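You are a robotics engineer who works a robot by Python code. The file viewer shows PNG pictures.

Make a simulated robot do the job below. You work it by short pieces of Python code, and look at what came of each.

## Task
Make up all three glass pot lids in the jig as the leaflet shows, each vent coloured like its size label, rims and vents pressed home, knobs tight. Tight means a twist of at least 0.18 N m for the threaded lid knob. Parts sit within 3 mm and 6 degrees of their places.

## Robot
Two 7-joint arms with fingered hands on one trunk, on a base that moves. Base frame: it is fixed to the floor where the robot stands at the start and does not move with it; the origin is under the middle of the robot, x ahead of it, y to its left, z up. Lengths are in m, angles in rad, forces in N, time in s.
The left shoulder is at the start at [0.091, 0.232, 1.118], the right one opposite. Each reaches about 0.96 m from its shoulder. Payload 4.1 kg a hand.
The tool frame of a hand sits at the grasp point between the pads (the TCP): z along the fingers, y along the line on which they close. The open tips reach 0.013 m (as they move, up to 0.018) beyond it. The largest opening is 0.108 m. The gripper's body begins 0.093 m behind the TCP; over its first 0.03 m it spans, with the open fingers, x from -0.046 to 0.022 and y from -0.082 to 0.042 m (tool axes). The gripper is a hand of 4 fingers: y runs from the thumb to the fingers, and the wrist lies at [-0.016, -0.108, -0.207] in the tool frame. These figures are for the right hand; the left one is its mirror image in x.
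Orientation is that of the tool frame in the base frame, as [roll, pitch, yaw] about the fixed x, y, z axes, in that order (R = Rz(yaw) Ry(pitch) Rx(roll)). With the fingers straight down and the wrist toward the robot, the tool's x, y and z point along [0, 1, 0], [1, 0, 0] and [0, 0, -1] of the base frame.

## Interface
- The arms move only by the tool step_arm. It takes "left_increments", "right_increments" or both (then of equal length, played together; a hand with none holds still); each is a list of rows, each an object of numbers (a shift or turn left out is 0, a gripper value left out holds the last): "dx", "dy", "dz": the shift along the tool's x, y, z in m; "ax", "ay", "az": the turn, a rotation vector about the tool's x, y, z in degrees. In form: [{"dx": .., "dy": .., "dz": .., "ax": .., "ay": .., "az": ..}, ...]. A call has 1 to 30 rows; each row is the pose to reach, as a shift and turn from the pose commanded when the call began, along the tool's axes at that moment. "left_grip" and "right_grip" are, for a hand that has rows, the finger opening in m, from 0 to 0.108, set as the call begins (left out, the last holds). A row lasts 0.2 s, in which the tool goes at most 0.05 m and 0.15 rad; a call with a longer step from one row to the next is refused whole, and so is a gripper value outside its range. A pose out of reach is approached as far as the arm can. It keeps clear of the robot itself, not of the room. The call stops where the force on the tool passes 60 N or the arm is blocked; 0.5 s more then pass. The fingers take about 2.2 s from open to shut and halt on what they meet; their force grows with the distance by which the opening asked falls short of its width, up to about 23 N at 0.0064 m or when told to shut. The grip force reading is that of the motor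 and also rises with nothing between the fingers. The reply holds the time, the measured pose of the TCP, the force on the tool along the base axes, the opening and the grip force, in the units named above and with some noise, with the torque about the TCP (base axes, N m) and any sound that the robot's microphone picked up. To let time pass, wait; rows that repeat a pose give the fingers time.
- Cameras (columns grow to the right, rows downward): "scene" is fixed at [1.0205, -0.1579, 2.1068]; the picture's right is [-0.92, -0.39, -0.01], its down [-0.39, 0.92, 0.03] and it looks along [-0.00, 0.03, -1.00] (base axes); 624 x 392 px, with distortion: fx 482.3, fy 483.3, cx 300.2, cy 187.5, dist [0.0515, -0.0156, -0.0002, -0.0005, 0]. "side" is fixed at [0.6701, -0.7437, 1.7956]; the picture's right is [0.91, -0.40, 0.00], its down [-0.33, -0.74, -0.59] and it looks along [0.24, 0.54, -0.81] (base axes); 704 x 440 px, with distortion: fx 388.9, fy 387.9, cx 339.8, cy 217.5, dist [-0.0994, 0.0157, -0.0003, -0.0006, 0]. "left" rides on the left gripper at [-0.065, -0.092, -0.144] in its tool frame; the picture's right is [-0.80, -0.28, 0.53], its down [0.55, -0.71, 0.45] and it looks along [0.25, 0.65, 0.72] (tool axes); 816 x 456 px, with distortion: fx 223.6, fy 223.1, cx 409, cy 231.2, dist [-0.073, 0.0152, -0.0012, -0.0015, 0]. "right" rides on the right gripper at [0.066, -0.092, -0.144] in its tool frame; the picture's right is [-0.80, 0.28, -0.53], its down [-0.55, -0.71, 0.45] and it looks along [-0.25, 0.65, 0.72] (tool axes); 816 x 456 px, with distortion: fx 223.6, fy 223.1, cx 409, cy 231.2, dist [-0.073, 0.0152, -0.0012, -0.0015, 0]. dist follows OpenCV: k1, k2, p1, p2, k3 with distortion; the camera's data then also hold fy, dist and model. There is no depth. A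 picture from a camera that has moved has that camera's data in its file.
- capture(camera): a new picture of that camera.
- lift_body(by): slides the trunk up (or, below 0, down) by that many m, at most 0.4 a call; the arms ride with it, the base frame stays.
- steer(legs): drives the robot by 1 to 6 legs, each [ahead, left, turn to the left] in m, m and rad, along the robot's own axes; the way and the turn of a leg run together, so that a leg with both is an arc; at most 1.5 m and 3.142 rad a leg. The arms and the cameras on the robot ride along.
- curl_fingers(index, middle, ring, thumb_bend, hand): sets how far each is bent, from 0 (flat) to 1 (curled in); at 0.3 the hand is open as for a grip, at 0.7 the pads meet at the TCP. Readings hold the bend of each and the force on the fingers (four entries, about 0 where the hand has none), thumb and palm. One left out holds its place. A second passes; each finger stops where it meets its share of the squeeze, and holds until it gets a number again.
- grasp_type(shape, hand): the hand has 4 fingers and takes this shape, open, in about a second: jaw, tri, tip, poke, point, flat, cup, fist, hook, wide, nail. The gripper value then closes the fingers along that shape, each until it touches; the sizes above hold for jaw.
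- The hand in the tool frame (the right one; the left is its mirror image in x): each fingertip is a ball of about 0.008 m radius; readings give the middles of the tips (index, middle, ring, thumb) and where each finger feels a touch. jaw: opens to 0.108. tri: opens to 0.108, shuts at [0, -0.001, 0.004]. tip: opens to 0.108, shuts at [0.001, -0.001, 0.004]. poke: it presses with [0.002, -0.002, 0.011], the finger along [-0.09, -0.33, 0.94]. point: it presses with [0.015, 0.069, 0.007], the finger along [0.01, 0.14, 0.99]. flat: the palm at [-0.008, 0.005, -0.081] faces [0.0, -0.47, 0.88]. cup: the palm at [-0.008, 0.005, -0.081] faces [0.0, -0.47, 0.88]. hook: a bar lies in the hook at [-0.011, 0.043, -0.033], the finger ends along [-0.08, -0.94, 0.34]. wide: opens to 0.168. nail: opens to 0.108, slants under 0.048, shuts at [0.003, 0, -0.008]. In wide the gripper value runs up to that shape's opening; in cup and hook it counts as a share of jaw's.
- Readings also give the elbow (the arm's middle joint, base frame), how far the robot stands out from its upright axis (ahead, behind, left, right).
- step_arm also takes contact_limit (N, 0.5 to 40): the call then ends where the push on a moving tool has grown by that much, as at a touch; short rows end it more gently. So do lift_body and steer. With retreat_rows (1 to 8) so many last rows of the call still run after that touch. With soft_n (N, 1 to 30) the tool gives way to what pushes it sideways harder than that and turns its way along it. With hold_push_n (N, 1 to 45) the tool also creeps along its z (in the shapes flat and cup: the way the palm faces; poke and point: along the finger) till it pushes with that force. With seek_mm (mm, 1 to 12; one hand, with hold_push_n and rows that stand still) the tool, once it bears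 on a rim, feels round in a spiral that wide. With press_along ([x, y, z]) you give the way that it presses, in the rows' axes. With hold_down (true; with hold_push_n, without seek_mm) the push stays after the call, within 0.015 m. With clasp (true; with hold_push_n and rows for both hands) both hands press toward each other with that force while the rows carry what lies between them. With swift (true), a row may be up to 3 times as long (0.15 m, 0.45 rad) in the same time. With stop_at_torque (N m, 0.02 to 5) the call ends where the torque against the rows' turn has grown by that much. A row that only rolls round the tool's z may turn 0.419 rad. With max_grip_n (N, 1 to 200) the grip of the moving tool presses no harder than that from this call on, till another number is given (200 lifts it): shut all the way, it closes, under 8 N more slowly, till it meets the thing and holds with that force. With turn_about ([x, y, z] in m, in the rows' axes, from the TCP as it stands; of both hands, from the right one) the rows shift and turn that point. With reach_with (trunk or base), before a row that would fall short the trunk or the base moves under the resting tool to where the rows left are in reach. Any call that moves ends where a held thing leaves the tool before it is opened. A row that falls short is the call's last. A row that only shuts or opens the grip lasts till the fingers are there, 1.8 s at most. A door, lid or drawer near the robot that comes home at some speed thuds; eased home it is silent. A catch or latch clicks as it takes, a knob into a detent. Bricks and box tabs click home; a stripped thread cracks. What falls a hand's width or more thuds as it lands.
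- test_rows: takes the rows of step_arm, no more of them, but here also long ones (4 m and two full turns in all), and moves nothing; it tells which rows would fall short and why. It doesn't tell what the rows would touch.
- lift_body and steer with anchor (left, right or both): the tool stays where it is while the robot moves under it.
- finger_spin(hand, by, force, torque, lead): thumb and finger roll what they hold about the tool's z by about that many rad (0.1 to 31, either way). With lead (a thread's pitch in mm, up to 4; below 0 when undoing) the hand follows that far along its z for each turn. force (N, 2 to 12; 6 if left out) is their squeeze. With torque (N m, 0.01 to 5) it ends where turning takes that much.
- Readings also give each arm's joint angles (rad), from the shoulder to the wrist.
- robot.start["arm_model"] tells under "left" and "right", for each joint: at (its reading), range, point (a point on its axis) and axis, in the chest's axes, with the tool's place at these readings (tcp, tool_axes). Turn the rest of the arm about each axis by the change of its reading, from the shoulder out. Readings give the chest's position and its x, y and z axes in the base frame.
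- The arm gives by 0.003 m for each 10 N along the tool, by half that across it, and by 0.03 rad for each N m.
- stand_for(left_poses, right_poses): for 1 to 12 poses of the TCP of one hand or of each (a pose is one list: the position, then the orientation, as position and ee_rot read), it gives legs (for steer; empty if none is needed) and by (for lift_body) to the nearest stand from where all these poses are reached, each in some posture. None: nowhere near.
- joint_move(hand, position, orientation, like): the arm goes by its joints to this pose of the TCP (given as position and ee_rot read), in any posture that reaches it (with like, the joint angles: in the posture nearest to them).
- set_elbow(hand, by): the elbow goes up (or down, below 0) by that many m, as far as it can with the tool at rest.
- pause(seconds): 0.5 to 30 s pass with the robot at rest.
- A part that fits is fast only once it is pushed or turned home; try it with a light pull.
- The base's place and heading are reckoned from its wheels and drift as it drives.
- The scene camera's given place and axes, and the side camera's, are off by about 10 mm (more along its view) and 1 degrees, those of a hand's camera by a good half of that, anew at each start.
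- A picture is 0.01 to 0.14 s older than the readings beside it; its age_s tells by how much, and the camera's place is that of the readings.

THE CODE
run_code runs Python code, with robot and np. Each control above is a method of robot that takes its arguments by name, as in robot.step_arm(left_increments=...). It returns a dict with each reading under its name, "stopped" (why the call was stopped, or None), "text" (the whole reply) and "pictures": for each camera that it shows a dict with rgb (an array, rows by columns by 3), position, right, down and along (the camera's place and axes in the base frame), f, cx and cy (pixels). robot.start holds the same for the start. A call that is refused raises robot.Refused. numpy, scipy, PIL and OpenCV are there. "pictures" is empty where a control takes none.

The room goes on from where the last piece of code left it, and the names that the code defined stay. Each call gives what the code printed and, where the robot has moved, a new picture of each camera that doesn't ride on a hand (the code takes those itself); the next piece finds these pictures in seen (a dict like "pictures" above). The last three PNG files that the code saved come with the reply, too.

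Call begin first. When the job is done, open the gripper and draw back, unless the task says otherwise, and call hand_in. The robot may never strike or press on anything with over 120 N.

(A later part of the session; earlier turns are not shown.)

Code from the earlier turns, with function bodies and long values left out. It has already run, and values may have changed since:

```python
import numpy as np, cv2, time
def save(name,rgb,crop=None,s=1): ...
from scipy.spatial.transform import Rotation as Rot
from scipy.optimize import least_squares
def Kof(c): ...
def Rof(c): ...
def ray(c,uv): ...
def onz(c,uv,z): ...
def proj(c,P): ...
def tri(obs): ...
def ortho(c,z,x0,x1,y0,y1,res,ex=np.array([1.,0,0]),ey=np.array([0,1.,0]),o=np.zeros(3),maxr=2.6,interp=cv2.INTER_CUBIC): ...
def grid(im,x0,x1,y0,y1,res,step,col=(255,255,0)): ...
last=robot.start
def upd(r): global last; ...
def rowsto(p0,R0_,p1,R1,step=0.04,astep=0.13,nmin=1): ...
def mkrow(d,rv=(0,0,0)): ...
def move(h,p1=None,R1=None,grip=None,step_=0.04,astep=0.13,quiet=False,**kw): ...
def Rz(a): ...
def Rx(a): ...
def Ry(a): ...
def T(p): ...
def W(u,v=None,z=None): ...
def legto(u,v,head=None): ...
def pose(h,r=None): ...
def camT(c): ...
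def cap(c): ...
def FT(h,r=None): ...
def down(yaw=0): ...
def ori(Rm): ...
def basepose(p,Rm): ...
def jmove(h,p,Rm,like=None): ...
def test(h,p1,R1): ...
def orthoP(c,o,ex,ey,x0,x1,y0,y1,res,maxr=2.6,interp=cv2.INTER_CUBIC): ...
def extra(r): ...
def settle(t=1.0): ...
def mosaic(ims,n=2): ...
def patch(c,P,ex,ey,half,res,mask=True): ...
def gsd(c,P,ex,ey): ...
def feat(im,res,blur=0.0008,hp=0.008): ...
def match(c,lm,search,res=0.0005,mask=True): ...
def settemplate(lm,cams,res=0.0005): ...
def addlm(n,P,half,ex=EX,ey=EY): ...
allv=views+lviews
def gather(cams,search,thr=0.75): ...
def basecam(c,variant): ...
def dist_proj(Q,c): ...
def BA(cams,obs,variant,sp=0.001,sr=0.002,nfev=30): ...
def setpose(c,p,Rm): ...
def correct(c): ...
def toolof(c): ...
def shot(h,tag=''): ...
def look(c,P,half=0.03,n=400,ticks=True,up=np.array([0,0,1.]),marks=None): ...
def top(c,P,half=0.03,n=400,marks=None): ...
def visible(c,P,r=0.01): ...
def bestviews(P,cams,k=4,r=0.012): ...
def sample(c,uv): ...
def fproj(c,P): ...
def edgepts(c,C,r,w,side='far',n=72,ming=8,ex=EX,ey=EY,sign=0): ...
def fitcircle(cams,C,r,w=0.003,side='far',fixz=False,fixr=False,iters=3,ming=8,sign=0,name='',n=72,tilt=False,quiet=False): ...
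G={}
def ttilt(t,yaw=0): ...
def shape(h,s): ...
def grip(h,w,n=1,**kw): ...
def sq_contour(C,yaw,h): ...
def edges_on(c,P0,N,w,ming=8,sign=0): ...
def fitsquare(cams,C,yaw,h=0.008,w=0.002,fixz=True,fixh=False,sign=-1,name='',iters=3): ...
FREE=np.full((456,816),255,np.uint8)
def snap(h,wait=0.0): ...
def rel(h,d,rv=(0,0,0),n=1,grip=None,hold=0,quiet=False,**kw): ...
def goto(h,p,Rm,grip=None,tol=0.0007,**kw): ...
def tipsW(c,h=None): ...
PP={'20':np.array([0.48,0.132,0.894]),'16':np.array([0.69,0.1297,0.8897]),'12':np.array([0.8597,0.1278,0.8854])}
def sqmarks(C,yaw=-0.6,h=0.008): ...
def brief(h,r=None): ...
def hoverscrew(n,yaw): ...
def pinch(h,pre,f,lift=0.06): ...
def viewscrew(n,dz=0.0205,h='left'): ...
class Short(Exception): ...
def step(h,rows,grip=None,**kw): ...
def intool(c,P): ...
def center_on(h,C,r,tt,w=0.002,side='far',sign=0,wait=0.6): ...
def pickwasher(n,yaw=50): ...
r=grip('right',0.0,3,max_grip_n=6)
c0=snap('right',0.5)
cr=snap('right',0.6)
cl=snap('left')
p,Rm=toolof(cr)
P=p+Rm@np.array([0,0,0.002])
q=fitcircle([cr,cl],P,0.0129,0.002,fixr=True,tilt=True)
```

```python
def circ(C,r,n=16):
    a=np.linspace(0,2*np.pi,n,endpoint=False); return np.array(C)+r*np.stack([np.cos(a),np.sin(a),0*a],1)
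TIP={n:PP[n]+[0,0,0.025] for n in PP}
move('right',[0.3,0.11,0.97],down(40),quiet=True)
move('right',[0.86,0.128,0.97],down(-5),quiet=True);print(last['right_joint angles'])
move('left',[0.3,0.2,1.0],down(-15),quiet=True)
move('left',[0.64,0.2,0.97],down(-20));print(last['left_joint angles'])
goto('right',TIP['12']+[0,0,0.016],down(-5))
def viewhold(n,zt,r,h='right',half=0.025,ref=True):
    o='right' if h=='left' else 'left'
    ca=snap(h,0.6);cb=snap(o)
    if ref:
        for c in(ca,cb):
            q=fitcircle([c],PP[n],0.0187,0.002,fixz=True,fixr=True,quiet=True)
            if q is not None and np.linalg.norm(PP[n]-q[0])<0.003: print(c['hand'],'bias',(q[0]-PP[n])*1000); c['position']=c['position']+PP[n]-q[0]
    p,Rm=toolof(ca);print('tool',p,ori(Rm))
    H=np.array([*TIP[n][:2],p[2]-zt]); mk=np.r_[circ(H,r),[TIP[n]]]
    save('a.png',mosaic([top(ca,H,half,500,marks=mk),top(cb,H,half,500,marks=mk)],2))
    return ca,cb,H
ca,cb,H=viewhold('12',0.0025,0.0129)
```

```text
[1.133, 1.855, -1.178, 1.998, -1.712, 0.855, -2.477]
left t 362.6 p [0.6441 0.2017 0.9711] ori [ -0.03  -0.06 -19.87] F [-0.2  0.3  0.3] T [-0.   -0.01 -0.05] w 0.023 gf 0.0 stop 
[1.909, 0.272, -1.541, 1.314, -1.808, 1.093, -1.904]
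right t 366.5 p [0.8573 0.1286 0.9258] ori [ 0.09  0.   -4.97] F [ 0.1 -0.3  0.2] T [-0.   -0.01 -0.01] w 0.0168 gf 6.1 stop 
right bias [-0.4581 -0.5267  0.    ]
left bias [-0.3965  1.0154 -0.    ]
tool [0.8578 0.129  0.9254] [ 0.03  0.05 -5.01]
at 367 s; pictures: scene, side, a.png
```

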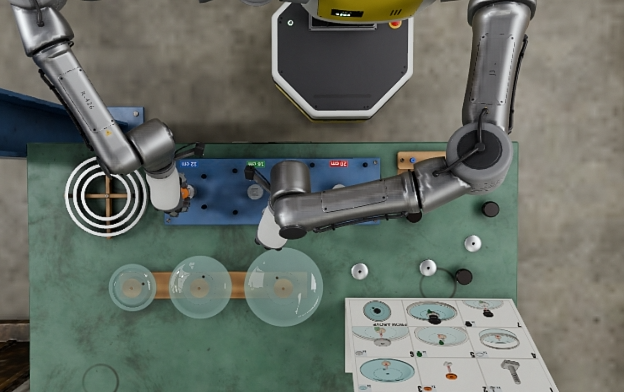

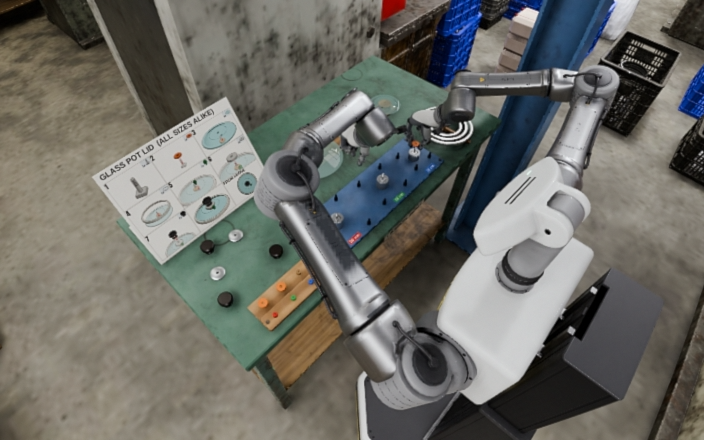

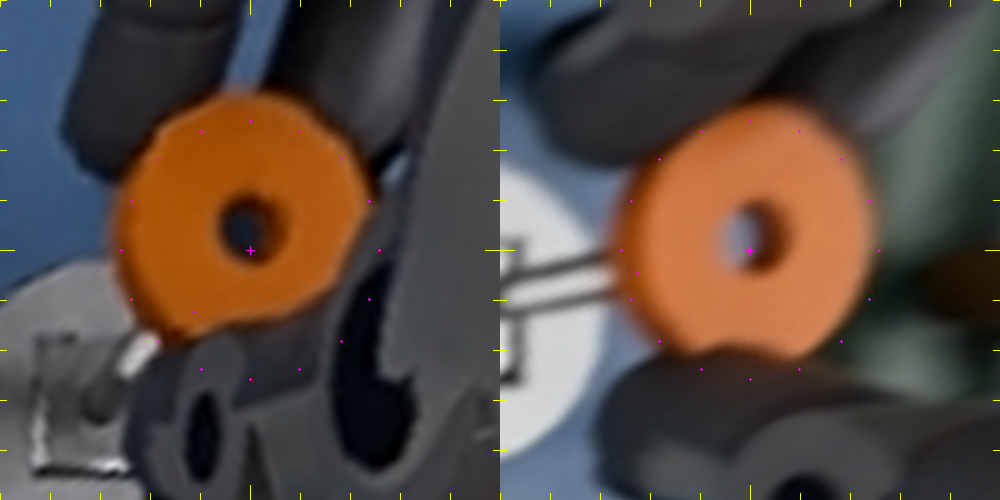

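```python
def ring_obs(c,C,r,a0,a1,w,tl=(0,0),chan=None,sign=0,n=72,ming=6):
    Rm=Rot.from_rotvec([tl[0],tl[1],0]).as_matrix()
    a=np.radians(np.linspace(a0,a1,max(5,int(n*(a1-a0)/360)))); N=np.cos(a)[:,None]*Rm[:,0]+np.sin(a)[:,None]*Rm[:,1]
    cc=c
    if chan is not None:
        cc=dict(c); g=c['rgb'].astype(np.float32)@np.array(chan,np.float32); cc['f32']=np.repeat(g[...,None],3,2)
    Pe,ok=edges_on(cc,np.array(C)+r*N,N,w,ming,sign); return Pe[ok]
def fitrings(specs,C,tl=(0,0),w=0.003,iters=4,tiltw=1e-3,name=''):
    """specs: (cam,r,a0,a1,chan,sign,dz)"""
    C=np.array(C,float);tl=np.array(tl,float)
    for it in range(iters):
        o=[];d=[];rr=[];dz=[]
        ez=Rot.from_rotvec([tl[0],tl[1],0]).as_matrix()[:,2]
        for c,r,a0,a1,chan,sign,z in specs:
            Pe=ring_obs(c,C+z*ez,r,a0,a1,min(w if it==0 else max(w/2**it,0.0012),r*0.7),tl,chan,sign)
            o.append(np.tile(c['position'],(len(Pe),1)));d.append(Pe-c['position']);rr+= [r]*len(Pe);dz+=[z]*len(Pe)
        o=np.vstack(o);d=np.vstack(d);rr=np.array(rr);dz=np.array(dz);z0=C[2]
        def f(x):
            ez=Rot.from_rotvec([x[3]*20,x[4]*20,0]).as_matrix()[:,2]; Cc=x[:3]+dz[:,None]*ez
            t=((Cc-o)@ez)/(d@ez);P=o+d*t[:,None]
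            return np.r_[np.linalg.norm(P-Cc,axis=1)-rr,x[3:5]*20*tiltw,(x[2]-z0)*0.05]
        s=least_squares(f,np.r_[C,tl/20],loss='cauchy',f_scale=0.0003,x_scale=1e-3);C=s.x[:3];tl=s.x[3:5]*20
    print(name,C,'tilt',np.degrees(tl).round(1),'n',len(o),'med %.2f'%(1e3*np.median(np.abs(s.fun[:-3]))))
    return C,tl
ORG=(1,0,-1)
def azof(c,P): d=np.array(P)-c['position']; return np.degrees(np.arctan2(d[1],d[0]))
def fitwasher(ca,cb,H):
    a=azof(ca,H);b=azof(cb,H)
    C,tl=fitrings([(ca,0.0129,a-25,a+115,ORG,-1,0),(cb,0.0129,b-60,b+90,ORG,-1,0),(ca,0.0035,a+100,a+260,ORG,1,0),(cb,0.0035,b+100,b+260,ORG,1,0)],H)
    Rm=Rot.from_rotvec([tl[0],tl[1],0]).as_matrix(); mk=np.r_[C+circ([0,0,0],0.0129,24)@Rm.T,C+circ([0,0,0],0.0035,8)@Rm.T]
    save('a.png',mosaic([top(ca,H,0.025,500,marks=mk),top(cb,H,0.025,500,marks=mk)],2))
    return C,tl
C,tl=fitwasher(ca,cb,H+[0,0.0015,0.001]);print((C-TIP['12'])*1000)
```

```text
[0.8587 0.1292 0.9247] tilt [2.3 6.1] n 121 med 0.28
[-0.9836  1.3795 14.274 ]
at 367 s; pictures: a.png
```

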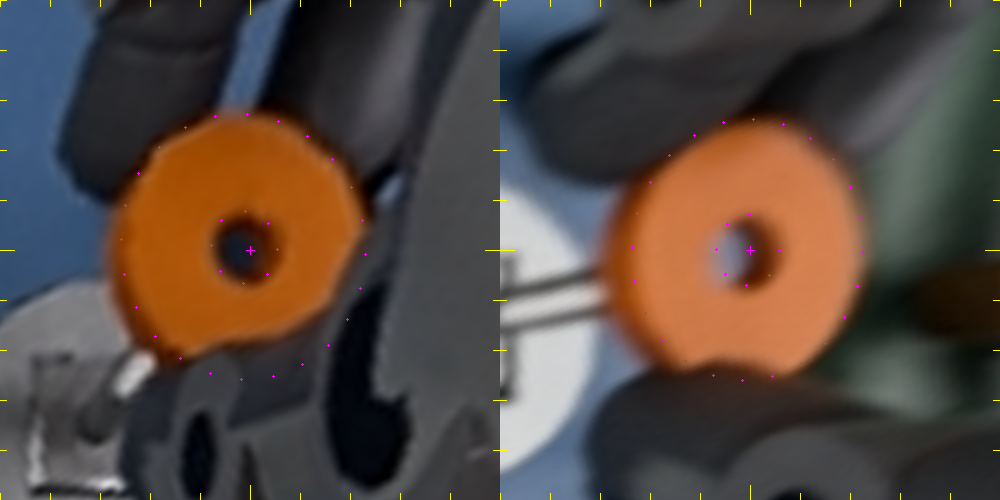

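```python
im0=top(ca,TIP['12'],0.0125,500)
rel('right',[0.001,-0.0014,-0.009],[-2.3,-6.0,0],n=3)
ca,cb,H=viewhold('12',0.001,0.0129)
C,tl=fitwasher(ca,cb,H);print((C-TIP['12'])*1000)
save('b.png',im0)
```

```text
right t 368.2 p [0.8594 0.1297 0.9181] ori [-1.7  -5.96 -5.03] F [ 0.4 -0.6  0.7] T [-0.01  0.02 -0.02] w 0.0174 gf 5.5 stop 
right bias [ 1.5763  0.1393 -0.    ]
left bias [-2.024   0.5727 -0.    ]
tool [0.8582 0.1288 0.9182] [-1.74 -6.   -5.01]
 [0.8596 0.129  0.9184] tilt [0.4 2.1] n 122 med 0.33
[-0.1038  1.2032  7.9848]
at 369 s; pictures: scene, side, a.png, b.png
```

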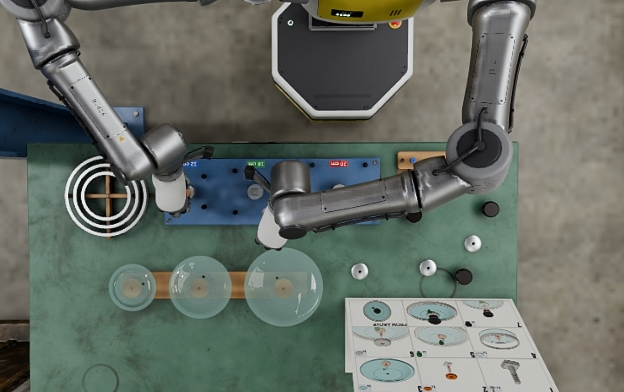

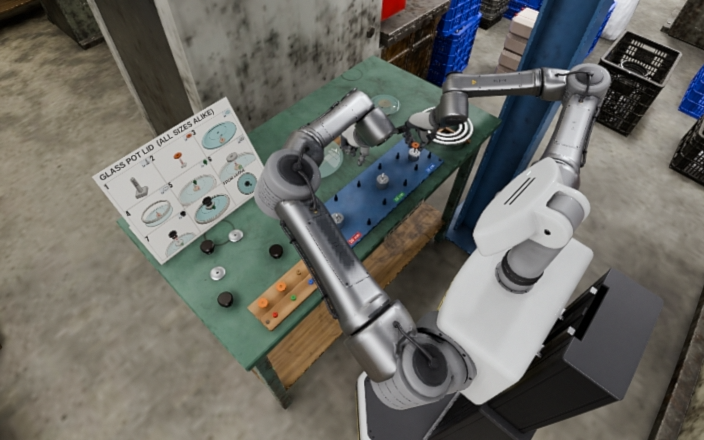

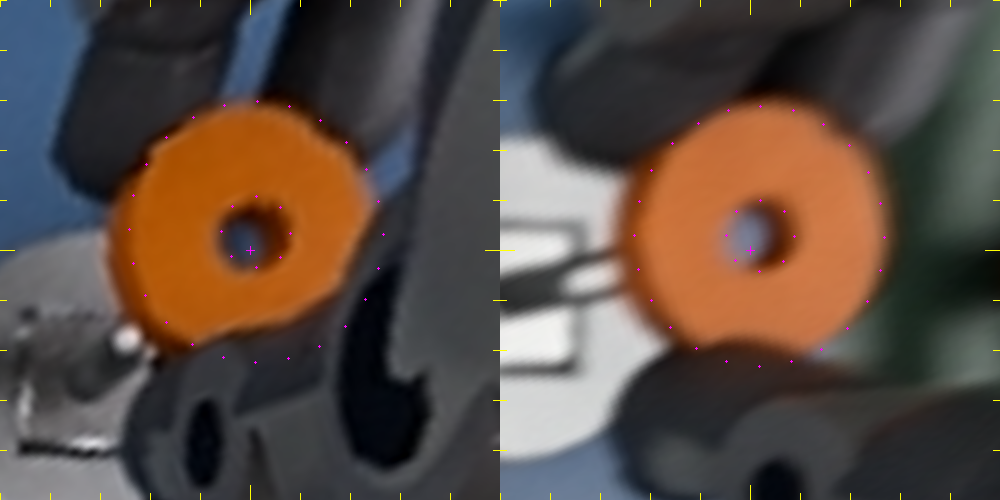

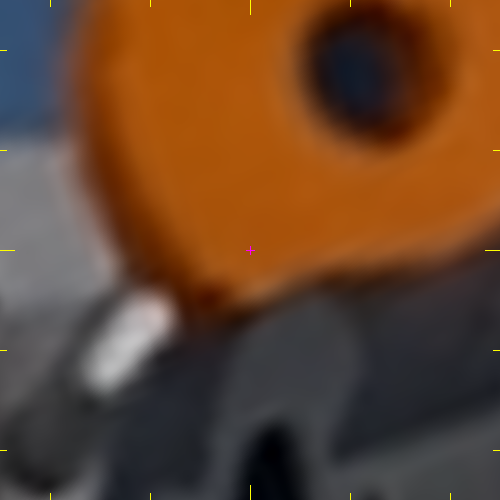

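```python
JA=np.radians(-0.63);JU=np.array([np.cos(JA),np.sin(JA),0]);JV=np.array([-np.sin(JA),np.cos(JA),0])
PINS=[]
for n,R_ in(('20',0.094),('16',0.074),('12',0.054)):
    for su in(-1,1):
        for sv in(-1,1):
            P=PP[n]+R_/2**.5*(su*JU+sv*JV);P[2]=0.883
            vs=bestviews(P,allv,9,0.012)
            a=fitcircle(vs,P,0.0037,0.0028,side='far',sign=1,iters=4,quiet=True,n=36)
            b=fitcircle(vs,[*a[0][:2],0.859],0.006,0.003,side='near',sign=1,iters=4,quiet=True,n=36)
            print(n,a[0],round(a[1],4),b[0],round(b[1],4),np.linalg.norm(b[0][:2]-PP[n][:2]).round(4));PINS.append((a,b))
```

```text
20 [0.4123 0.0658 0.8825] 0.0034 [0.4123 0.0656 0.8589] 0.0058 0.0948
20 [0.4136 0.1994 0.8821] 0.0035 [0.4137 0.1993 0.859 ] 0.0058 0.0945
20 [0.546  0.0641 0.8821] 0.0035 [0.5461 0.0643 0.8592] 0.0057 0.0946
20 [0.5473 0.1979 0.8826] 0.0033 [0.5475 0.1979 0.8591] 0.0057 0.0943
16 [0.6365 0.0774 0.8813] 0.0036 [0.6369 0.0774 0.8588] 0.0058 0.0745
16 [0.6377 0.1828 0.8822] 0.0034 [0.6378 0.1829 0.8585] 0.0055 0.0745
16 [0.7421 0.0763 0.8822] 0.0034 [0.7423 0.0764 0.8589] 0.0058 0.0746
16 [0.7429 0.1818 0.8823] 0.0034 [0.7431 0.1817 0.8588] 0.0056 0.0743
12 [0.8208 0.0897 0.8821] 0.0037 [0.8211 0.0896 0.859 ] 0.0058 0.0543
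12 [0.8216 0.1669 0.8819] 0.0034 [0.8217 0.1668 0.8595] 0.0058 0.0545
12 [0.8965 0.0899 0.8811] 0.0056 [0.8979 0.0891 0.8588] 0.0057 0.0544
12 [0.8986 0.1659 0.8818] 0.0038 [0.8985 0.1659 0.8601] 0.0058 0.0544
at 369 s; pictures: none, as the robot has not moved
```

```python
PINC=[PP[n]*[1,1,0]+R_/2**.5*(su*JU+sv*JV) for n,R_ in(('20',0.0945),('16',0.0745),('12',0.0545)) for su in(-1,1) for sv in(-1,1)]
J0=PP['20']*[1,1,0]
BLUE=(-1,-0.3,1)
def chanimg(c,chan):
    key='ch%s'%(chan,)
    if key not in c:
        g=c['rgb'].astype(np.float32)@np.array(chan,np.float32); c[key]=np.repeat(g[...,None],3,2)
    cc=dict(c);cc['f32']=c[key];return cc
def line_pts(side,off,z=0.859,n=None):
    if side in('f','b'):
        t=np.linspace(-0.095,0.44,n or 40); N=JV*(1 if side=='b' else -1); P=J0+t[:,None]*JU+off*JV
    else:
        t=np.linspace(-0.075,0.075,n or 16); N=JU*(1 if side=='r' else -1); P=J0+off*JU+t[:,None]*JV
    return P+[0,0,z],np.tile(N,(len(P),1))
OFF=dict(f=-0.084,b=0.084,l=-0.105,r=0.447)
for s in OFF:
    for it in range(3):
        ds=[]
        for c in allv:
            P,N=line_pts(s,OFF[s]); far=(P[0]-c['position'])@N[0]>0
            if not far: P=P-[0,0,0.010]
            Pe,ok=edges_on(chanimg(c,BLUE),P,N,0.006 if it==0 else 0.002,4,-1)
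            ds+=[(far,x) for x in((Pe-P)@N[0])[ok]]
        ds=np.array(ds); m=np.median(ds[:,1]); OFF[s]+=m*(1 if s in 'br' else -1)
    print(s,OFF[s],[(int((ds[:,0]==k).sum()),np.round(np.percentile(ds[ds[:,0]==k,1],[25,50,75])*1000,2)) for k in(0,1) if (ds[:,0]==k).any()])
```

```text
f -0.085051286559226 [(149, array([-0.6 ,  0.04,  0.56])), (203, array([-0.48, -0.04,  0.38]))]
b 0.08466607155725359 [(540, array([-0.46,  0.01,  0.48]))]
l -0.10494759452864527 [(135, array([-0.53,  0.09,  0.72])), (140, array([-0.7 , -0.25,  0.31]))]
r 0.44446067530885325 [(88, array([-0.81, -0.08,  0.5 ]))]
at 369 s; pictures: none, as the robot has not moved
```

```python
def arc(C,r,a0,a1,n):
    a=np.radians(np.linspace(a0,a1,n));N=np.stack([np.cos(a),np.sin(a),0*a],1);return np.array(C)+r*N,N
HIDE=[]  # extra occluders (centre,radius): model points seen through them are skipped
def model_feats(c):
    F=[]
    for P in PINC:
        a=azof(c,P)
        F.append((*arc(P+[0,0,0.8821],0.0035,a-75,a+75,5),None,1)); F.append((*arc(P+[0,0,0.859],0.0058,a+105,a+255,7),None,1))
    for n in PP:
        a=azof(c,PP[n]); F.append((*arc(PP[n],0.0187,a-80,a+80,12),BLUE,1))
    for s in OFF:
        P,N=line_pts(s,OFF[s],n=(50 if s in 'fb' else 16)); far=(P[0]-c['position'])@N[0]>0
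        F.append((P if far else P-[0,0,0.010],N,BLUE,-1))
    return F
def localize(c,sp=0.0008,sr=0.0012,w0=0.0025,quiet=False,iters=2):
    p0=c['position'].copy();R0_=Rof(c);x=np.zeros(6)
    for it in range(iters):
        PM=[];NN=[];UV=[]
        for P,N,chan,sign in model_feats(c):
            Pe,ok=edges_on(c if chan is None else chanimg(c,chan),P,N,w0 if it==0 else 0.0016,5,sign)
            PM.append(P[ok]);NN.append(N[ok]);UV.append(fproj(c,Pe[ok]) if ok.any() else np.zeros((0,2)))
        PM=np.vstack(PM);NN=np.vstack(NN);UV=np.vstack(UV)
        if len(PM)<20: print('localize: few edges',len(PM)); return c
        Tn=np.cross(NN,[0,0,1.]); t=fproj(c,PM+Tn*1e-4)-fproj(c,PM-Tn*1e-4); t/=np.linalg.norm(t,axis=1)[:,None]+1e-12; n2=np.stack([-t[:,1],t[:,0]],1)
        def res(x):
            Rm=Rot.from_rotvec(x[3:]).as_matrix()@R0_
            return ((dist_proj((PM-p0-x[:3])@Rm,c)-UV)*n2).sum(1)
        def f(x):
            e=res(x)/0.3; e=np.sign(e)*np.sqrt(np.log1p(e*e)); return np.r_[e*0.6,x[:3]/sp,x[3:]/sr]
        x=least_squares(f,x,x_scale=1e-3).x
        setpose(c,p0+x[:3],Rot.from_rotvec(x[3:]).as_matrix()@R0_)
    e=np.abs(res(x))
    if not quiet: print('loc',c['hand'],'dp',(x[:3]*1000).round(1),'dr',np.degrees(x[3:]).round(2),'n',len(e),'inl',int((e<0.4).sum()))
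    return c
def snap(h,wait=0.0,loc=False):
    if wait: settle(max(wait,0.5))
    c=shot(h); c['mask']=FREE
    if loc: localize(c)
    return c
def viewhold(n,zt,r,h='right',half=0.025):
    o='right' if h=='left' else 'left'
    ca=snap(h,0.6,True);cb=snap(o,0,True)
    p,Rm=toolof(ca);print('tool',p,ori(Rm))
    H=np.array([*TIP[n][:2],p[2]-zt]); mk=np.r_[circ(H,r),[TIP[n]]]
    save('a.png',mosaic([top(ca,H,half,500,marks=mk),top(cb,H,half,500,marks=mk)],2))
    return ca,cb,H
t=time.time()
for i in range(2):
    ca,cb,H=viewhold('12',0.001,0.0129)
    C,tl=fitwasher(ca,cb,H);print((C-TIP['12'])*1000)
print(time.time()-t)
save('b.png',mosaic([top(ca,PP['12'],0.025,500,marks=np.r_[circ(PP['12'],0.0187),sqmarks(PP['12'])]),top(cb,PP['12'],0.025,500,marks=np.r_[circ(PP['12'],0.0187),sqmarks(PP['12'])])]))
```

```text
loc right dp [-0.8 -0.2 -0.6] dr [0.05 0.01 0.04] n 162 inl 105
loc left dp [ 0.8 -0.7 -0.5] dr [-0.03 -0.04  0.01] n 206 inl 130
tool [0.859  0.1288 0.9176] [-1.69 -5.98 -4.98]
 [0.861  0.1297 0.916 ] tilt [1.4 2.2] n 121 med 0.32
[1.3012 1.8899 5.5801]
loc right dp [-0.8 -0.3 -0.6] dr [0.03 0.02 0.04] n 157 inl 106
loc left dp [ 0.7 -0.6 -0.4] dr [-0.05 -0.04  0.  ] n 202 inl 117
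tool [0.859  0.1288 0.9176] [-1.71 -5.98 -4.97]
 [0.8611 0.1298 0.9158] tilt [1.3 1.9] n 121 med 0.31
[1.433  2.0386 5.355 ]
8.937976598739624
at 370 s; pictures: scene, side, a.png, b.png
```

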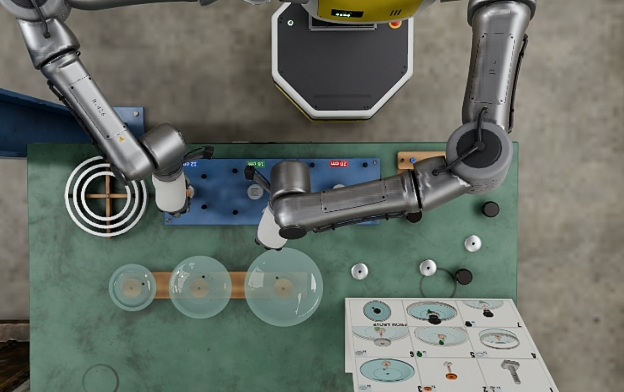

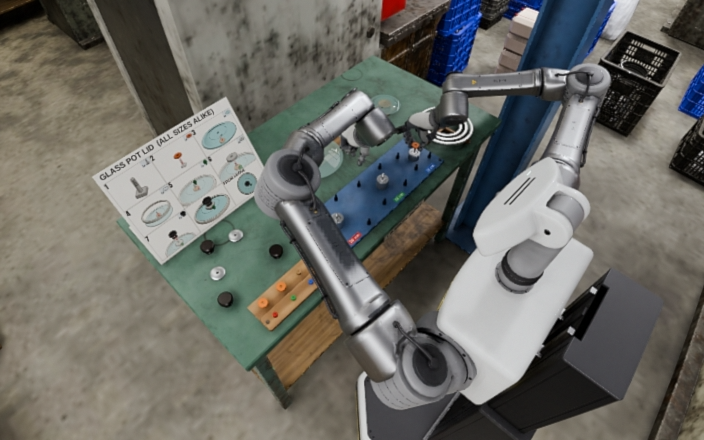

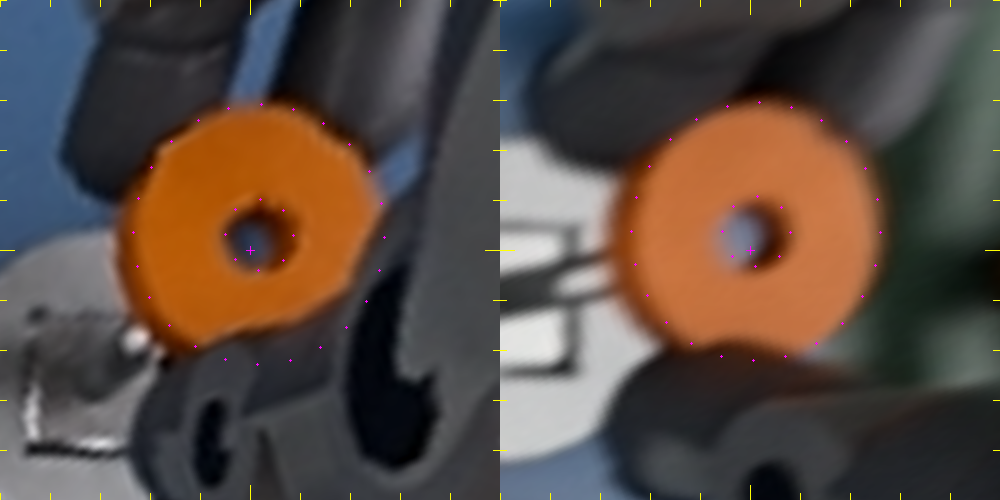

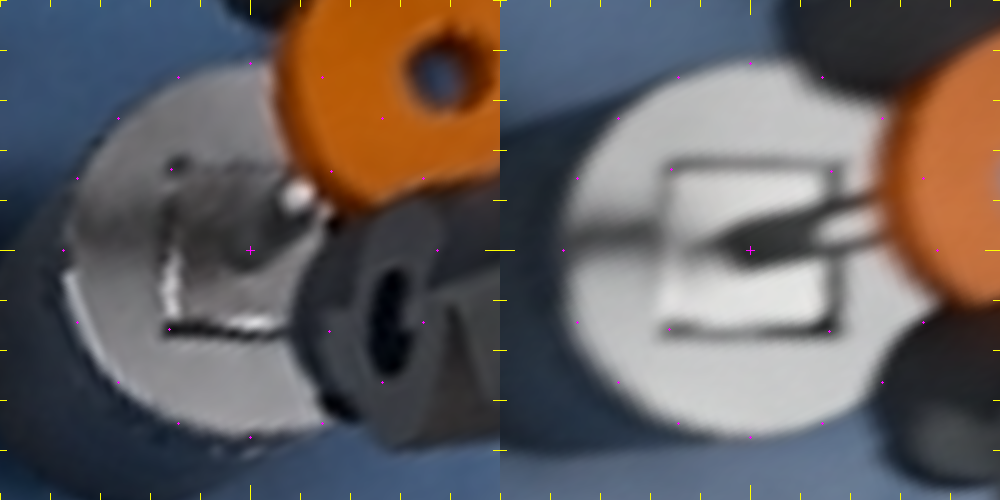

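```python
def servo_washer(n,off=(0,0),zt=0.0015,tries=4,zgoal=0.0045):
    for i in range(tries):
        ca,cb,H=viewhold(n,zt,0.0129)
        C,tl=fitwasher(ca,cb,H); e=TIP[n]+[off[0],off[1],zgoal]-C; print('err',e*1000)
        if np.linalg.norm(e[:2])<0.0005 and e[2]>-0.0015: return True
        rv=-np.degrees(np.r_[tl,0]) if np.linalg.norm(tl)>0.05 else np.zeros(3)
        rel('right',e*[0.9,0.9,1 if e[2]<0 else 0],rv,n=2,hold=1,quiet=True)
    return False
ok=servo_washer('12',(-0.0002,0.0003));print(ok)
```

```text
loc right dp [-0.9 -0.3 -0.5] dr [ 0.03 -0.    0.04] n 164 inl 108
loc left dp [ 0.8 -0.7 -0.5] dr [-0.05 -0.05 -0.01] n 212 inl 127
tool [0.859  0.1287 0.9177] [-1.71 -6.   -4.98]
 [0.8599 0.1295 0.9188] tilt [ 9.1 20.4] n 116 med 0.41
err [-0.3908 -1.4487 -3.9445]
right t 371.5 p [0.8579 0.1259 0.9148] ori [ -3.82 -11.06  -4.46] F [-0.   0.2  0.5] T [ 0.    0.01 -0.01] w 0.0007 gf 0.0 stop stopped in row 3 (right hand): the held thing left the tool; the commanded pose is now the measured one
Traceback (most recent call last):
  File "code56", line 10, in <module>
    ok=servo_washer('12',(-0.0002,0.0003));print(ok)
  File "code56", line 8, in servo_washer
    rel('right',e*[0.9,0.9,1 if e[2]<0 else 0],rv,n=2,hold=1,quiet=True)
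    ~~~^^^^^^^^^^^^^^^^^^^^^^^^^^^^^^^^^^^^^^^^^^^^^^^^^^^^^^^^^^^^^^^^^
  File "code24", line 44, in rel
    r=step(h,rows,grip,**kw)
  File "code47", line 10, in step
    brief(h); raise Short(r['stopped'])
              ^^^^^^^^^^^^^^^^^^^^^^^^^
Short: stopped in row 3 (right hand): the held thing left the tool; the commanded pose is now the measured one
at 372 s; pictures: scene, side, a.png
```

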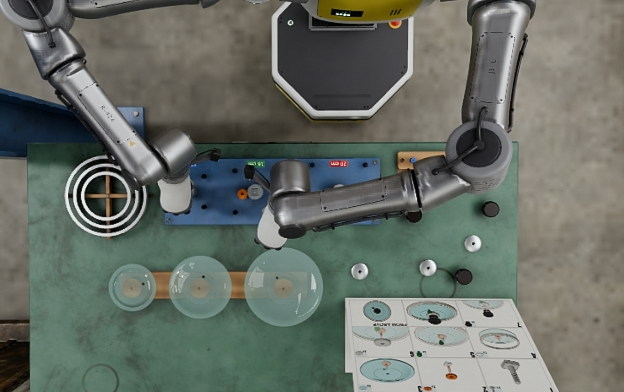

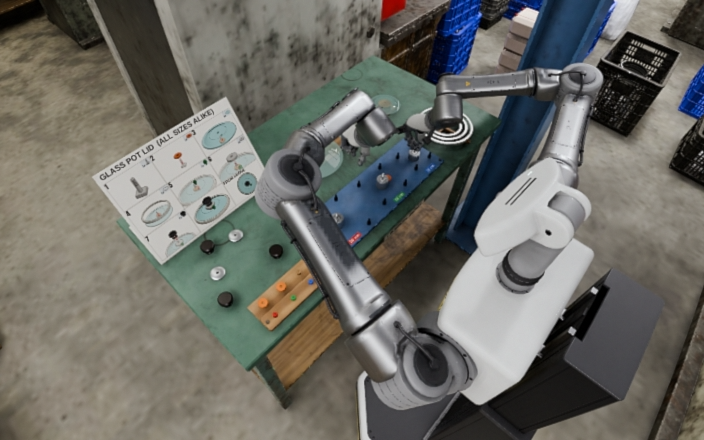

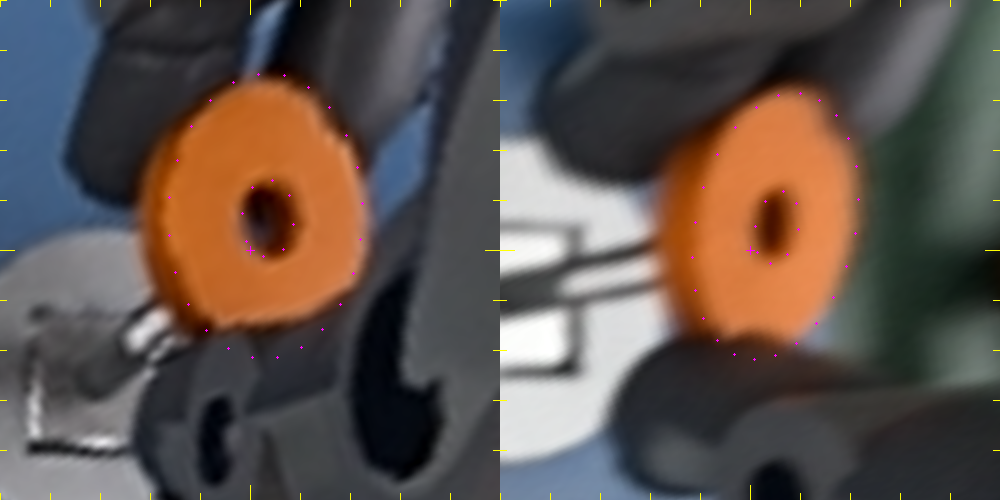

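```python
rel('right',[0,0,0.05],n=3)
move('right',[0.84,0.16,0.98],down(0),grip=0.04)
cr=snap('right',0.6,True);cl=snap('left',0,True)
q=fitcircle([cr,cl],[0.722,0.135,0.863],0.0129,0.006,iters=4)
save('a.png',mosaic([look(cr,[0.72,0.13,0.87],0.05,450),look(cl,[0.72,0.13,0.87],0.05,450),look(cl,PP['12'],0.05,450)],3))
```

```text
right t 372.9 p [0.8596 0.1264 0.9644] ori [ -3.99 -11.12  -4.4 ] F [-0.7  0.4  0.4] T [-0.02 -0.01 -0.01] w 0.0 gf 5.8 stop 
right t 373.9 p [0.8419 0.1621 0.9789] ori [ 0.26 -0.23 -0.27] F [0.5 0.6 0.6] T [0.01 0.01 0.  ] w 0.0392 gf 0.0 stop 
loc right dp [-0.1 -0.   0.3] dr [ 0.04  0.   -0.02] n 207 inl 163
loc left dp [ 0.6 -0.2 -0.4] dr [-0.03 -0.06 -0.04] n 222 inl 133
 [0.7243 0.1354 0.8631] r 0.0128 views 2 n 88 med 0.17 mm tilt
at 375 s; pictures: scene, side, a.png
```

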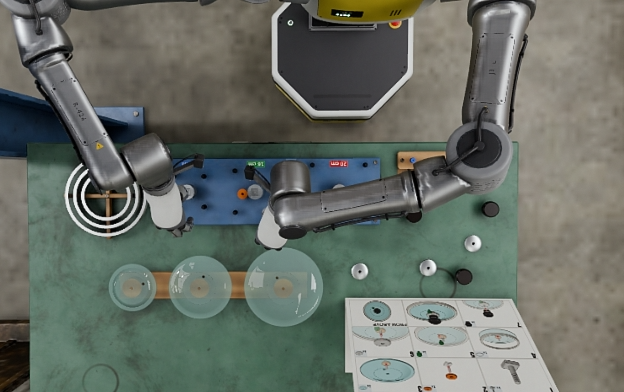

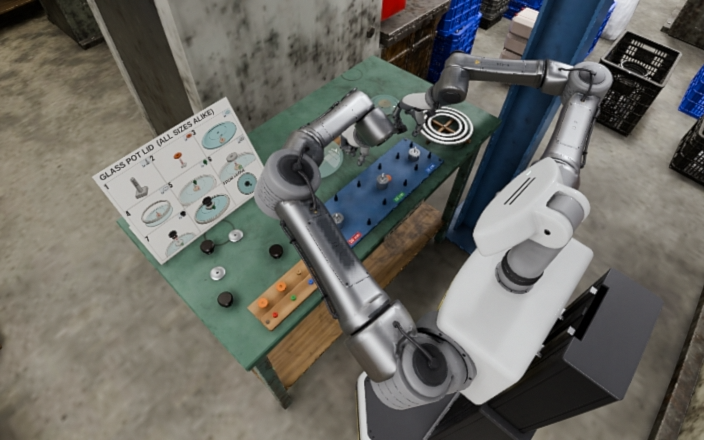

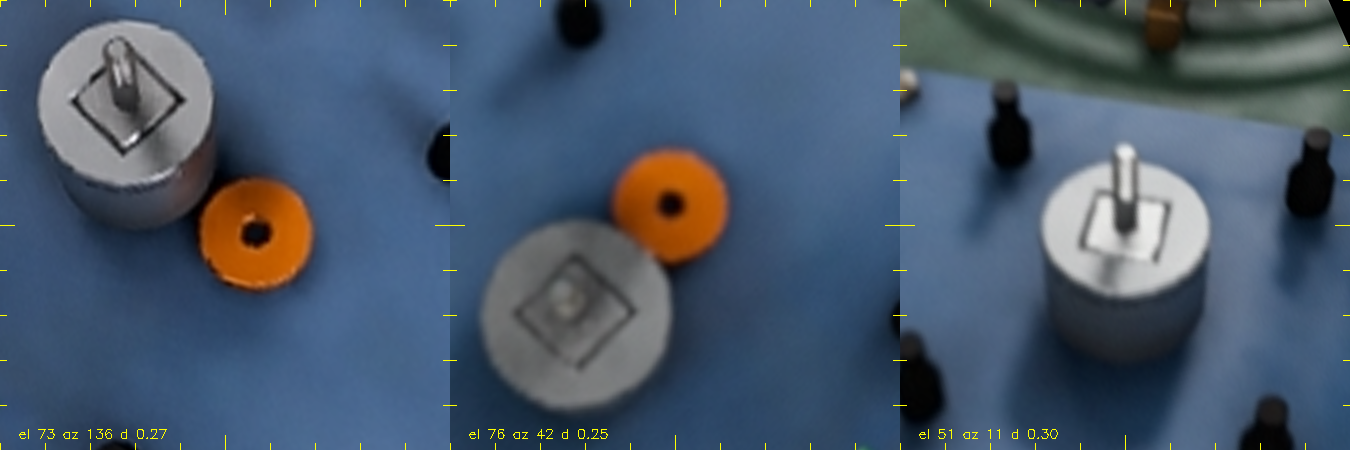

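```python
move('left',[0.52,0.22,0.98],down(-20),quiet=True)
shape('right','nail')
WC=np.array([0.7243,0.1354,0.8631])
move('right',[0.726,0.1354,0.95],down(9),grip=0.037)
goto('right',[0.7248,0.1354,0.90],down(9))
tt=np.array([0.0003,-0.0005,-0.004])
d,c=center_on('right',WC,0.0129,tt);print(last['right_fingertips'])
rel('right',d+[0,0,0.012],n=3,contact_limit=3)
d,cr=center_on('right',WC,0.0129,tt);cl=snap('left')
save('a.png',mosaic([look(cr,WC+[0,0,0.015],0.05,550,marks=tipsW(cr)),look(cl,WC+[0,0,0.015],0.05,550,marks=tipsW(cr))],2))
```

```text
right t 378.1 p [0.7244 0.1347 0.9525] ori [ 0.03 -0.17  9.07] F [-0.2 -0.9  0.5] T [ 0.03 -0.01  0.  ] w 0.0482 gf 0.1 stop 
right t 381.0 p [0.7245 0.1349 0.8994] ori [-0.03  0.06  9.18] F [-0.8 -0.8  0.1] T [-0.01  0.04 -0.03] w 0.0376 gf 0.0 stop 
centre [0.7237 0.1354 0.8631] offset [ -0.6153   0.0616 -40.0078]
[[0.0009, 0.0264, -0.0084], [-0.0101, -0.0039, -0.0511], [-0.0263, -0.006, -0.0588], [-0.0003, -0.027, -0.0097]]
right t 383.1 p [0.7274 0.1338 0.8728] ori [-0.03  0.06  9.18] F [-0.6 -0.8 -1. ] T [-0.02 -0.01 -0.01] w 0.0376 gf 0.1 stop 
centre [0.7252 0.1344 0.8631] offset [ -2.0019   1.0136 -13.6851]
at 384 s; pictures: scene, side, a.png
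```

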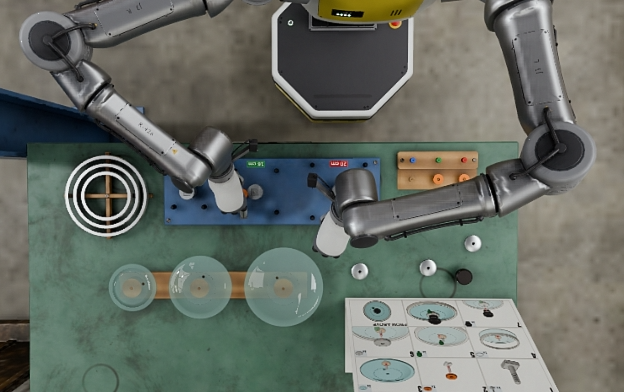

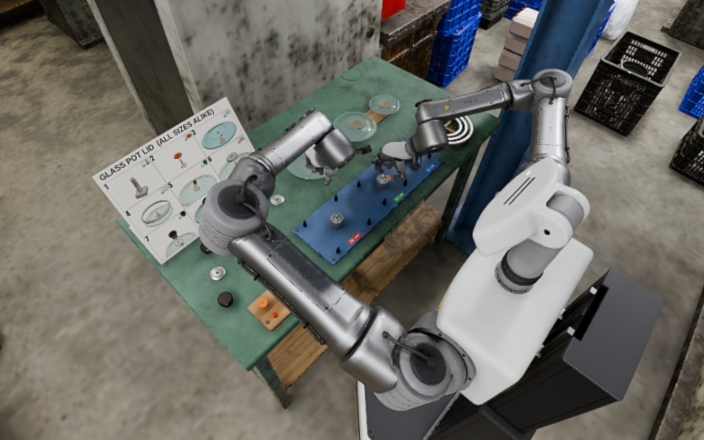

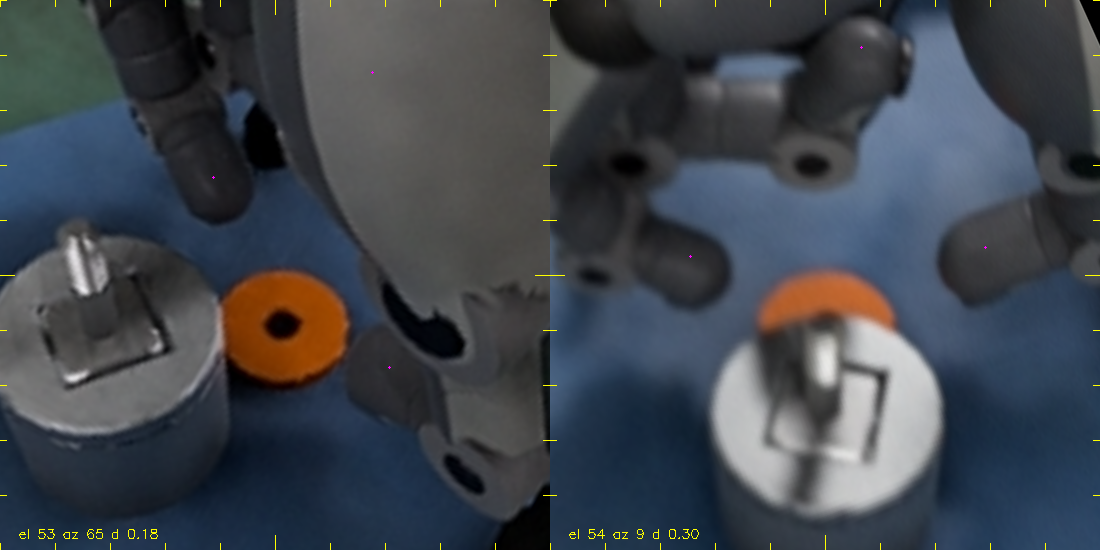

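```python
rel('right',[d[0],d[1],-0.0095],n=3,contact_limit=3)
d,cr=center_on('right',WC,0.0129,tt)
if np.linalg.norm(d[:2])>0.0007: rel('right',[d[0],d[1],0],hold=1)
r=step('right',[mkrow((0,0,0))]*6,hold_push_n=3);brief('right')
c0=snap('right')
r=step('right',[mkrow((0,0,0))]*8,0.0,hold_push_n=3,max_grip_n=5);brief('right');print(r['right_fingertips'],r['right_finger forces'],r.get('right_touch'))
c1=snap('right')
rel('right',[0,0,0.048],n=6);print(last['right_finger forces'],last.get('right_touch'))
cr=snap('right',0.5);cl=snap('left');p,Rm=toolof(cr);P=p+Rm@tt
save('a.png',mosaic([look(c0,WC,0.035,400),look(c1,WC,0.035,400),look(cr,P,0.035,400),look(cl,P,0.035,400)],4))
```

```text
right t 384.7 p [0.7231 0.1367 0.8614] ori [-0.03  0.06  9.07] F [-0.8 -0.3 -1.1] T [-0.01 -0.03  0.01] w 0.0374 gf 0.1 stop 
centre [0.7237 0.1342 0.8631] offset [ 0.8228 -1.7113 -2.2168]
right t 385.7 p [0.7246 0.1344 0.8624] ori [-0.03  0.06  9.07] F [-0.2  1.  -0.3] T [ 0.01 -0.   -0.03] w 0.037 gf 0.1 stop 
right t 387.4 p [0.7232 0.1342 0.8599] ori [0.03 0.06 9.07] F [ 0.8 -0.1  4.9] T [0.04 0.06 0.02] w 0.0362 gf 0.1 stop 
right t 389.3 p [0.7231 0.1342 0.8601] ori [0.03 0.06 9.07] F [-0.   0.4  2.9] T [-0.01 -0.01  0.01] w 0.0164 gf 5.2 stop 
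[[0.0032, 0.0171, -0.0078], [-0.0086, -0.0042, -0.0593], [-0.0271, -0.0062, -0.0673], [0.0007, -0.015, -0.0084]] [6.0, 0.0, 0.1, 0.0, 5.8, 0.1] [[0.0008, 0.013, -0.0021], None, None, [-0.0034, -0.01, -0.0006]]
right t 390.9 p [0.7231 0.1341 0.9078] ori [-0.03  0.06  9.07] F [-0.2  0.1  0.5] T [-0.02  0.04  0.  ] w 0.0156 gf 4.8 stop 
[4.6, 0.0, 0.0, 0.0, 4.6, 0.0] [[-0.0033, 0.0142, -0.0008], None, None, [-0.0036, -0.0099, -0.0007]]
at 391 s; pictures: scene, side, a.png
```

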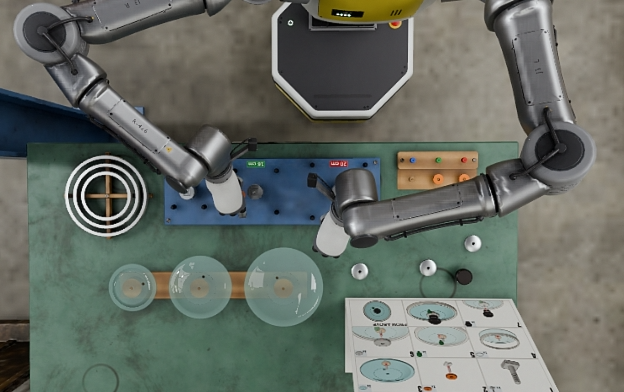

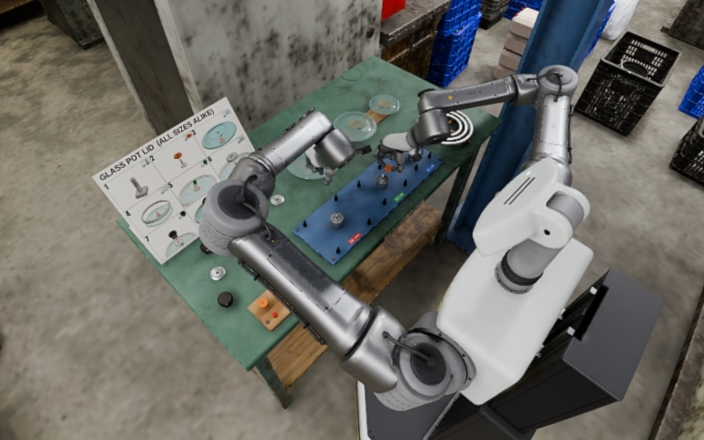

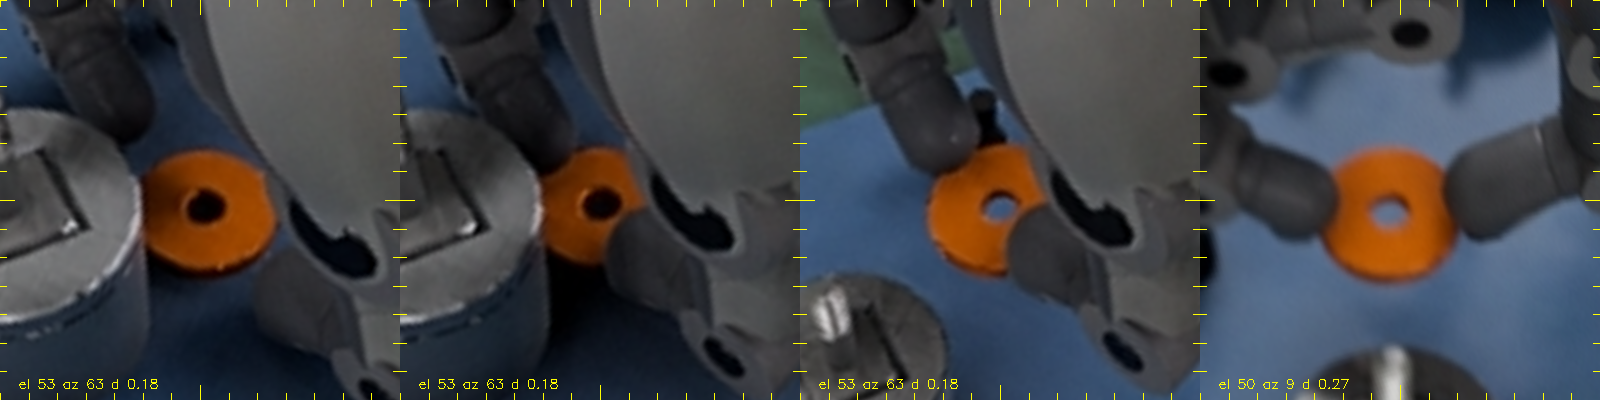

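```python
def fitdisc(ca,cb,H,r,th,rh,chan,sgn,tl=(0,0),w=0.003,half=0.025,show=True):
    p,Rm=toolof(ca); fy=np.degrees(np.arctan2(Rm[1,1],Rm[0,1]))
    specs=[]
    for c in(ca,cb):
        a=azof(c,H)
        for a0 in np.arange(0,360,30):
            m=a0+15; df=abs((m-fy+90)%180-90)
            if df<28: continue
            rel_=(m-a+180)%360-180
            if c is ca and -165<rel_<-5 and c['hand']=='right': continue
            if c is ca and 5<rel_<165 and c['hand']=='left': continue
            specs.append((c,r,a0,a0+30,chan,sgn,0 if abs(rel_)<90 else -th))
        if rh: specs.append((c,rh,a+105,a+255,chan,-sgn,0))
    C,tl=fitrings(specs,H,tl,w)
    Rm=Rot.from_rotvec([tl[0],tl[1],0]).as_matrix(); mk=np.r_[C+circ([0,0,0],r,24)@Rm.T,C+circ([0,0,0],rh or 0.001,8)@Rm.T]
    if show: save('a.png',mosaic([top(ca,H,half,500,marks=mk),top(cb,H,half,500,marks=mk)],2))
    return C,tl
rel('right',[0,0,0.03],n=2,quiet=True)
move('right',TIP['16']+[0,0,0.018],down(9))
ca,cb,H=viewhold('16',-0.003,0.0129)
C,tl=fitdisc(ca,cb,H,0.0129,0.004,0.0035,ORG,-1,tl=(0,-0.2));print((C-TIP['16'])*1000,intool(ca,C),last['right_finger forces'])
```

```text
right t 393.6 p [0.6882 0.1314 0.9334] ori [-0.03  0.06  9.07] F [0.2 0.  0.4] T [-0.04  0.01  0.03] w 0.0156 gf 5.2 stop 
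loc right dp [ 0.6  0.6 -0.3] dr [0.05 0.02 0.03] n 241 inl 171
loc left dp [0.5 0.3 0.2] dr [-0.   -0.   -0.03] n 168 inl 82
tool [0.688  0.1328 0.9325] [-0.03  0.11  9.1 ]
 [0.6883 0.134  0.9329] tilt [-4.6 -6.9] n 127 med 0.28
[-1.7484  4.3366 18.232 ] [-0.0005  0.0011 -0.0004] [4.6, 0.0, 0.1, 0.0, 4.5, 0.1]
at 394 s; pictures: scene, side, a.png
```

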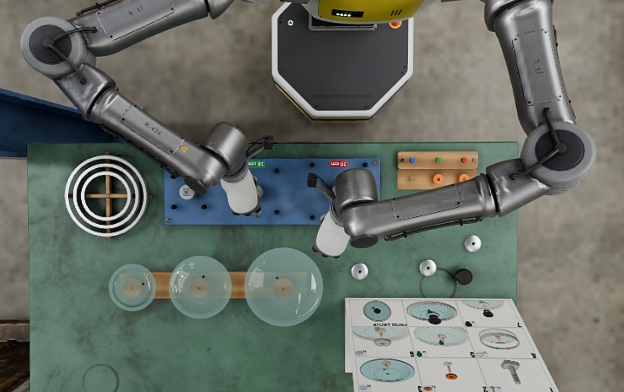

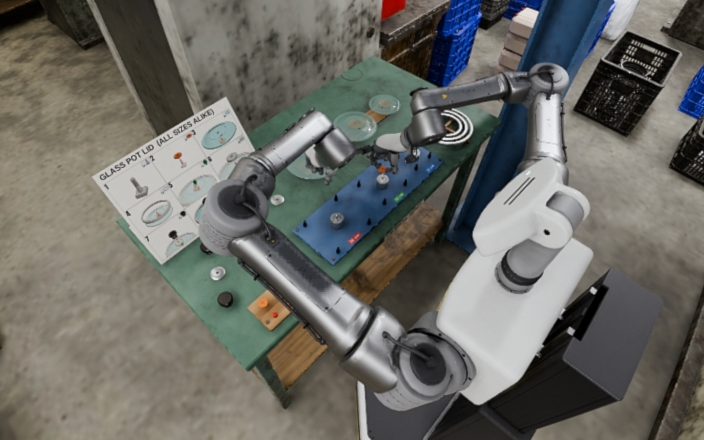

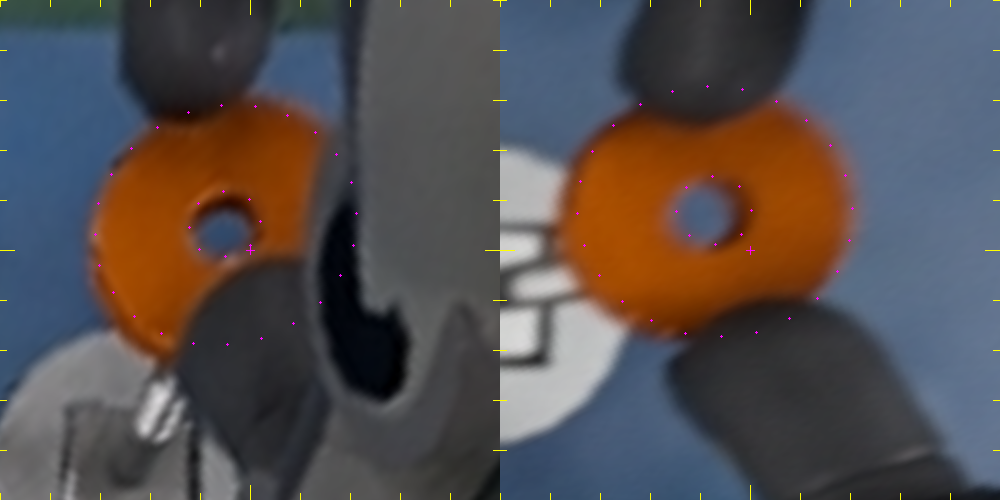

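```python
rel('right',[0.0017,-0.0043,-0.011],[4.0,9.0,0],n=3)
ca,cb,H=viewhold('16',-0.0004,0.0129)
C,tl=fitdisc(ca,cb,H,0.0129,0.004,0.0035,ORG,-1);print((C-TIP['16'])*1000,intool(ca,C),last['right_finger forces'])
```

```text
right t 395.1 p [0.6883 0.1257 0.9218] ori [5.08 8.25 9.01] F [-0.3  0.   1. ] T [ 0.03 -0.03  0.02] w 0.0155 gf 4.8 stop 
loc right dp [0.6 0.2 0.2] dr [ 0.01  0.05 -0.03] n 248 inl 167
loc left dp [0.5 0.2 0.2] dr [-0.01 -0.01 -0.01] n 155 inl 80
tool [0.6896 0.1262 0.9226] [5.12 8.24 9.  ]
 [0.6899 0.1274 0.9232] tilt [ 0.  -0.8] n 132 med 0.31
[-0.0626 -2.3247  8.4528] [-0.0004  0.0011 -0.0005] [4.6, 0.1, 0.0, 0.0, 4.5, 0.0]
at 396 s; pictures: scene, side, a.png
```

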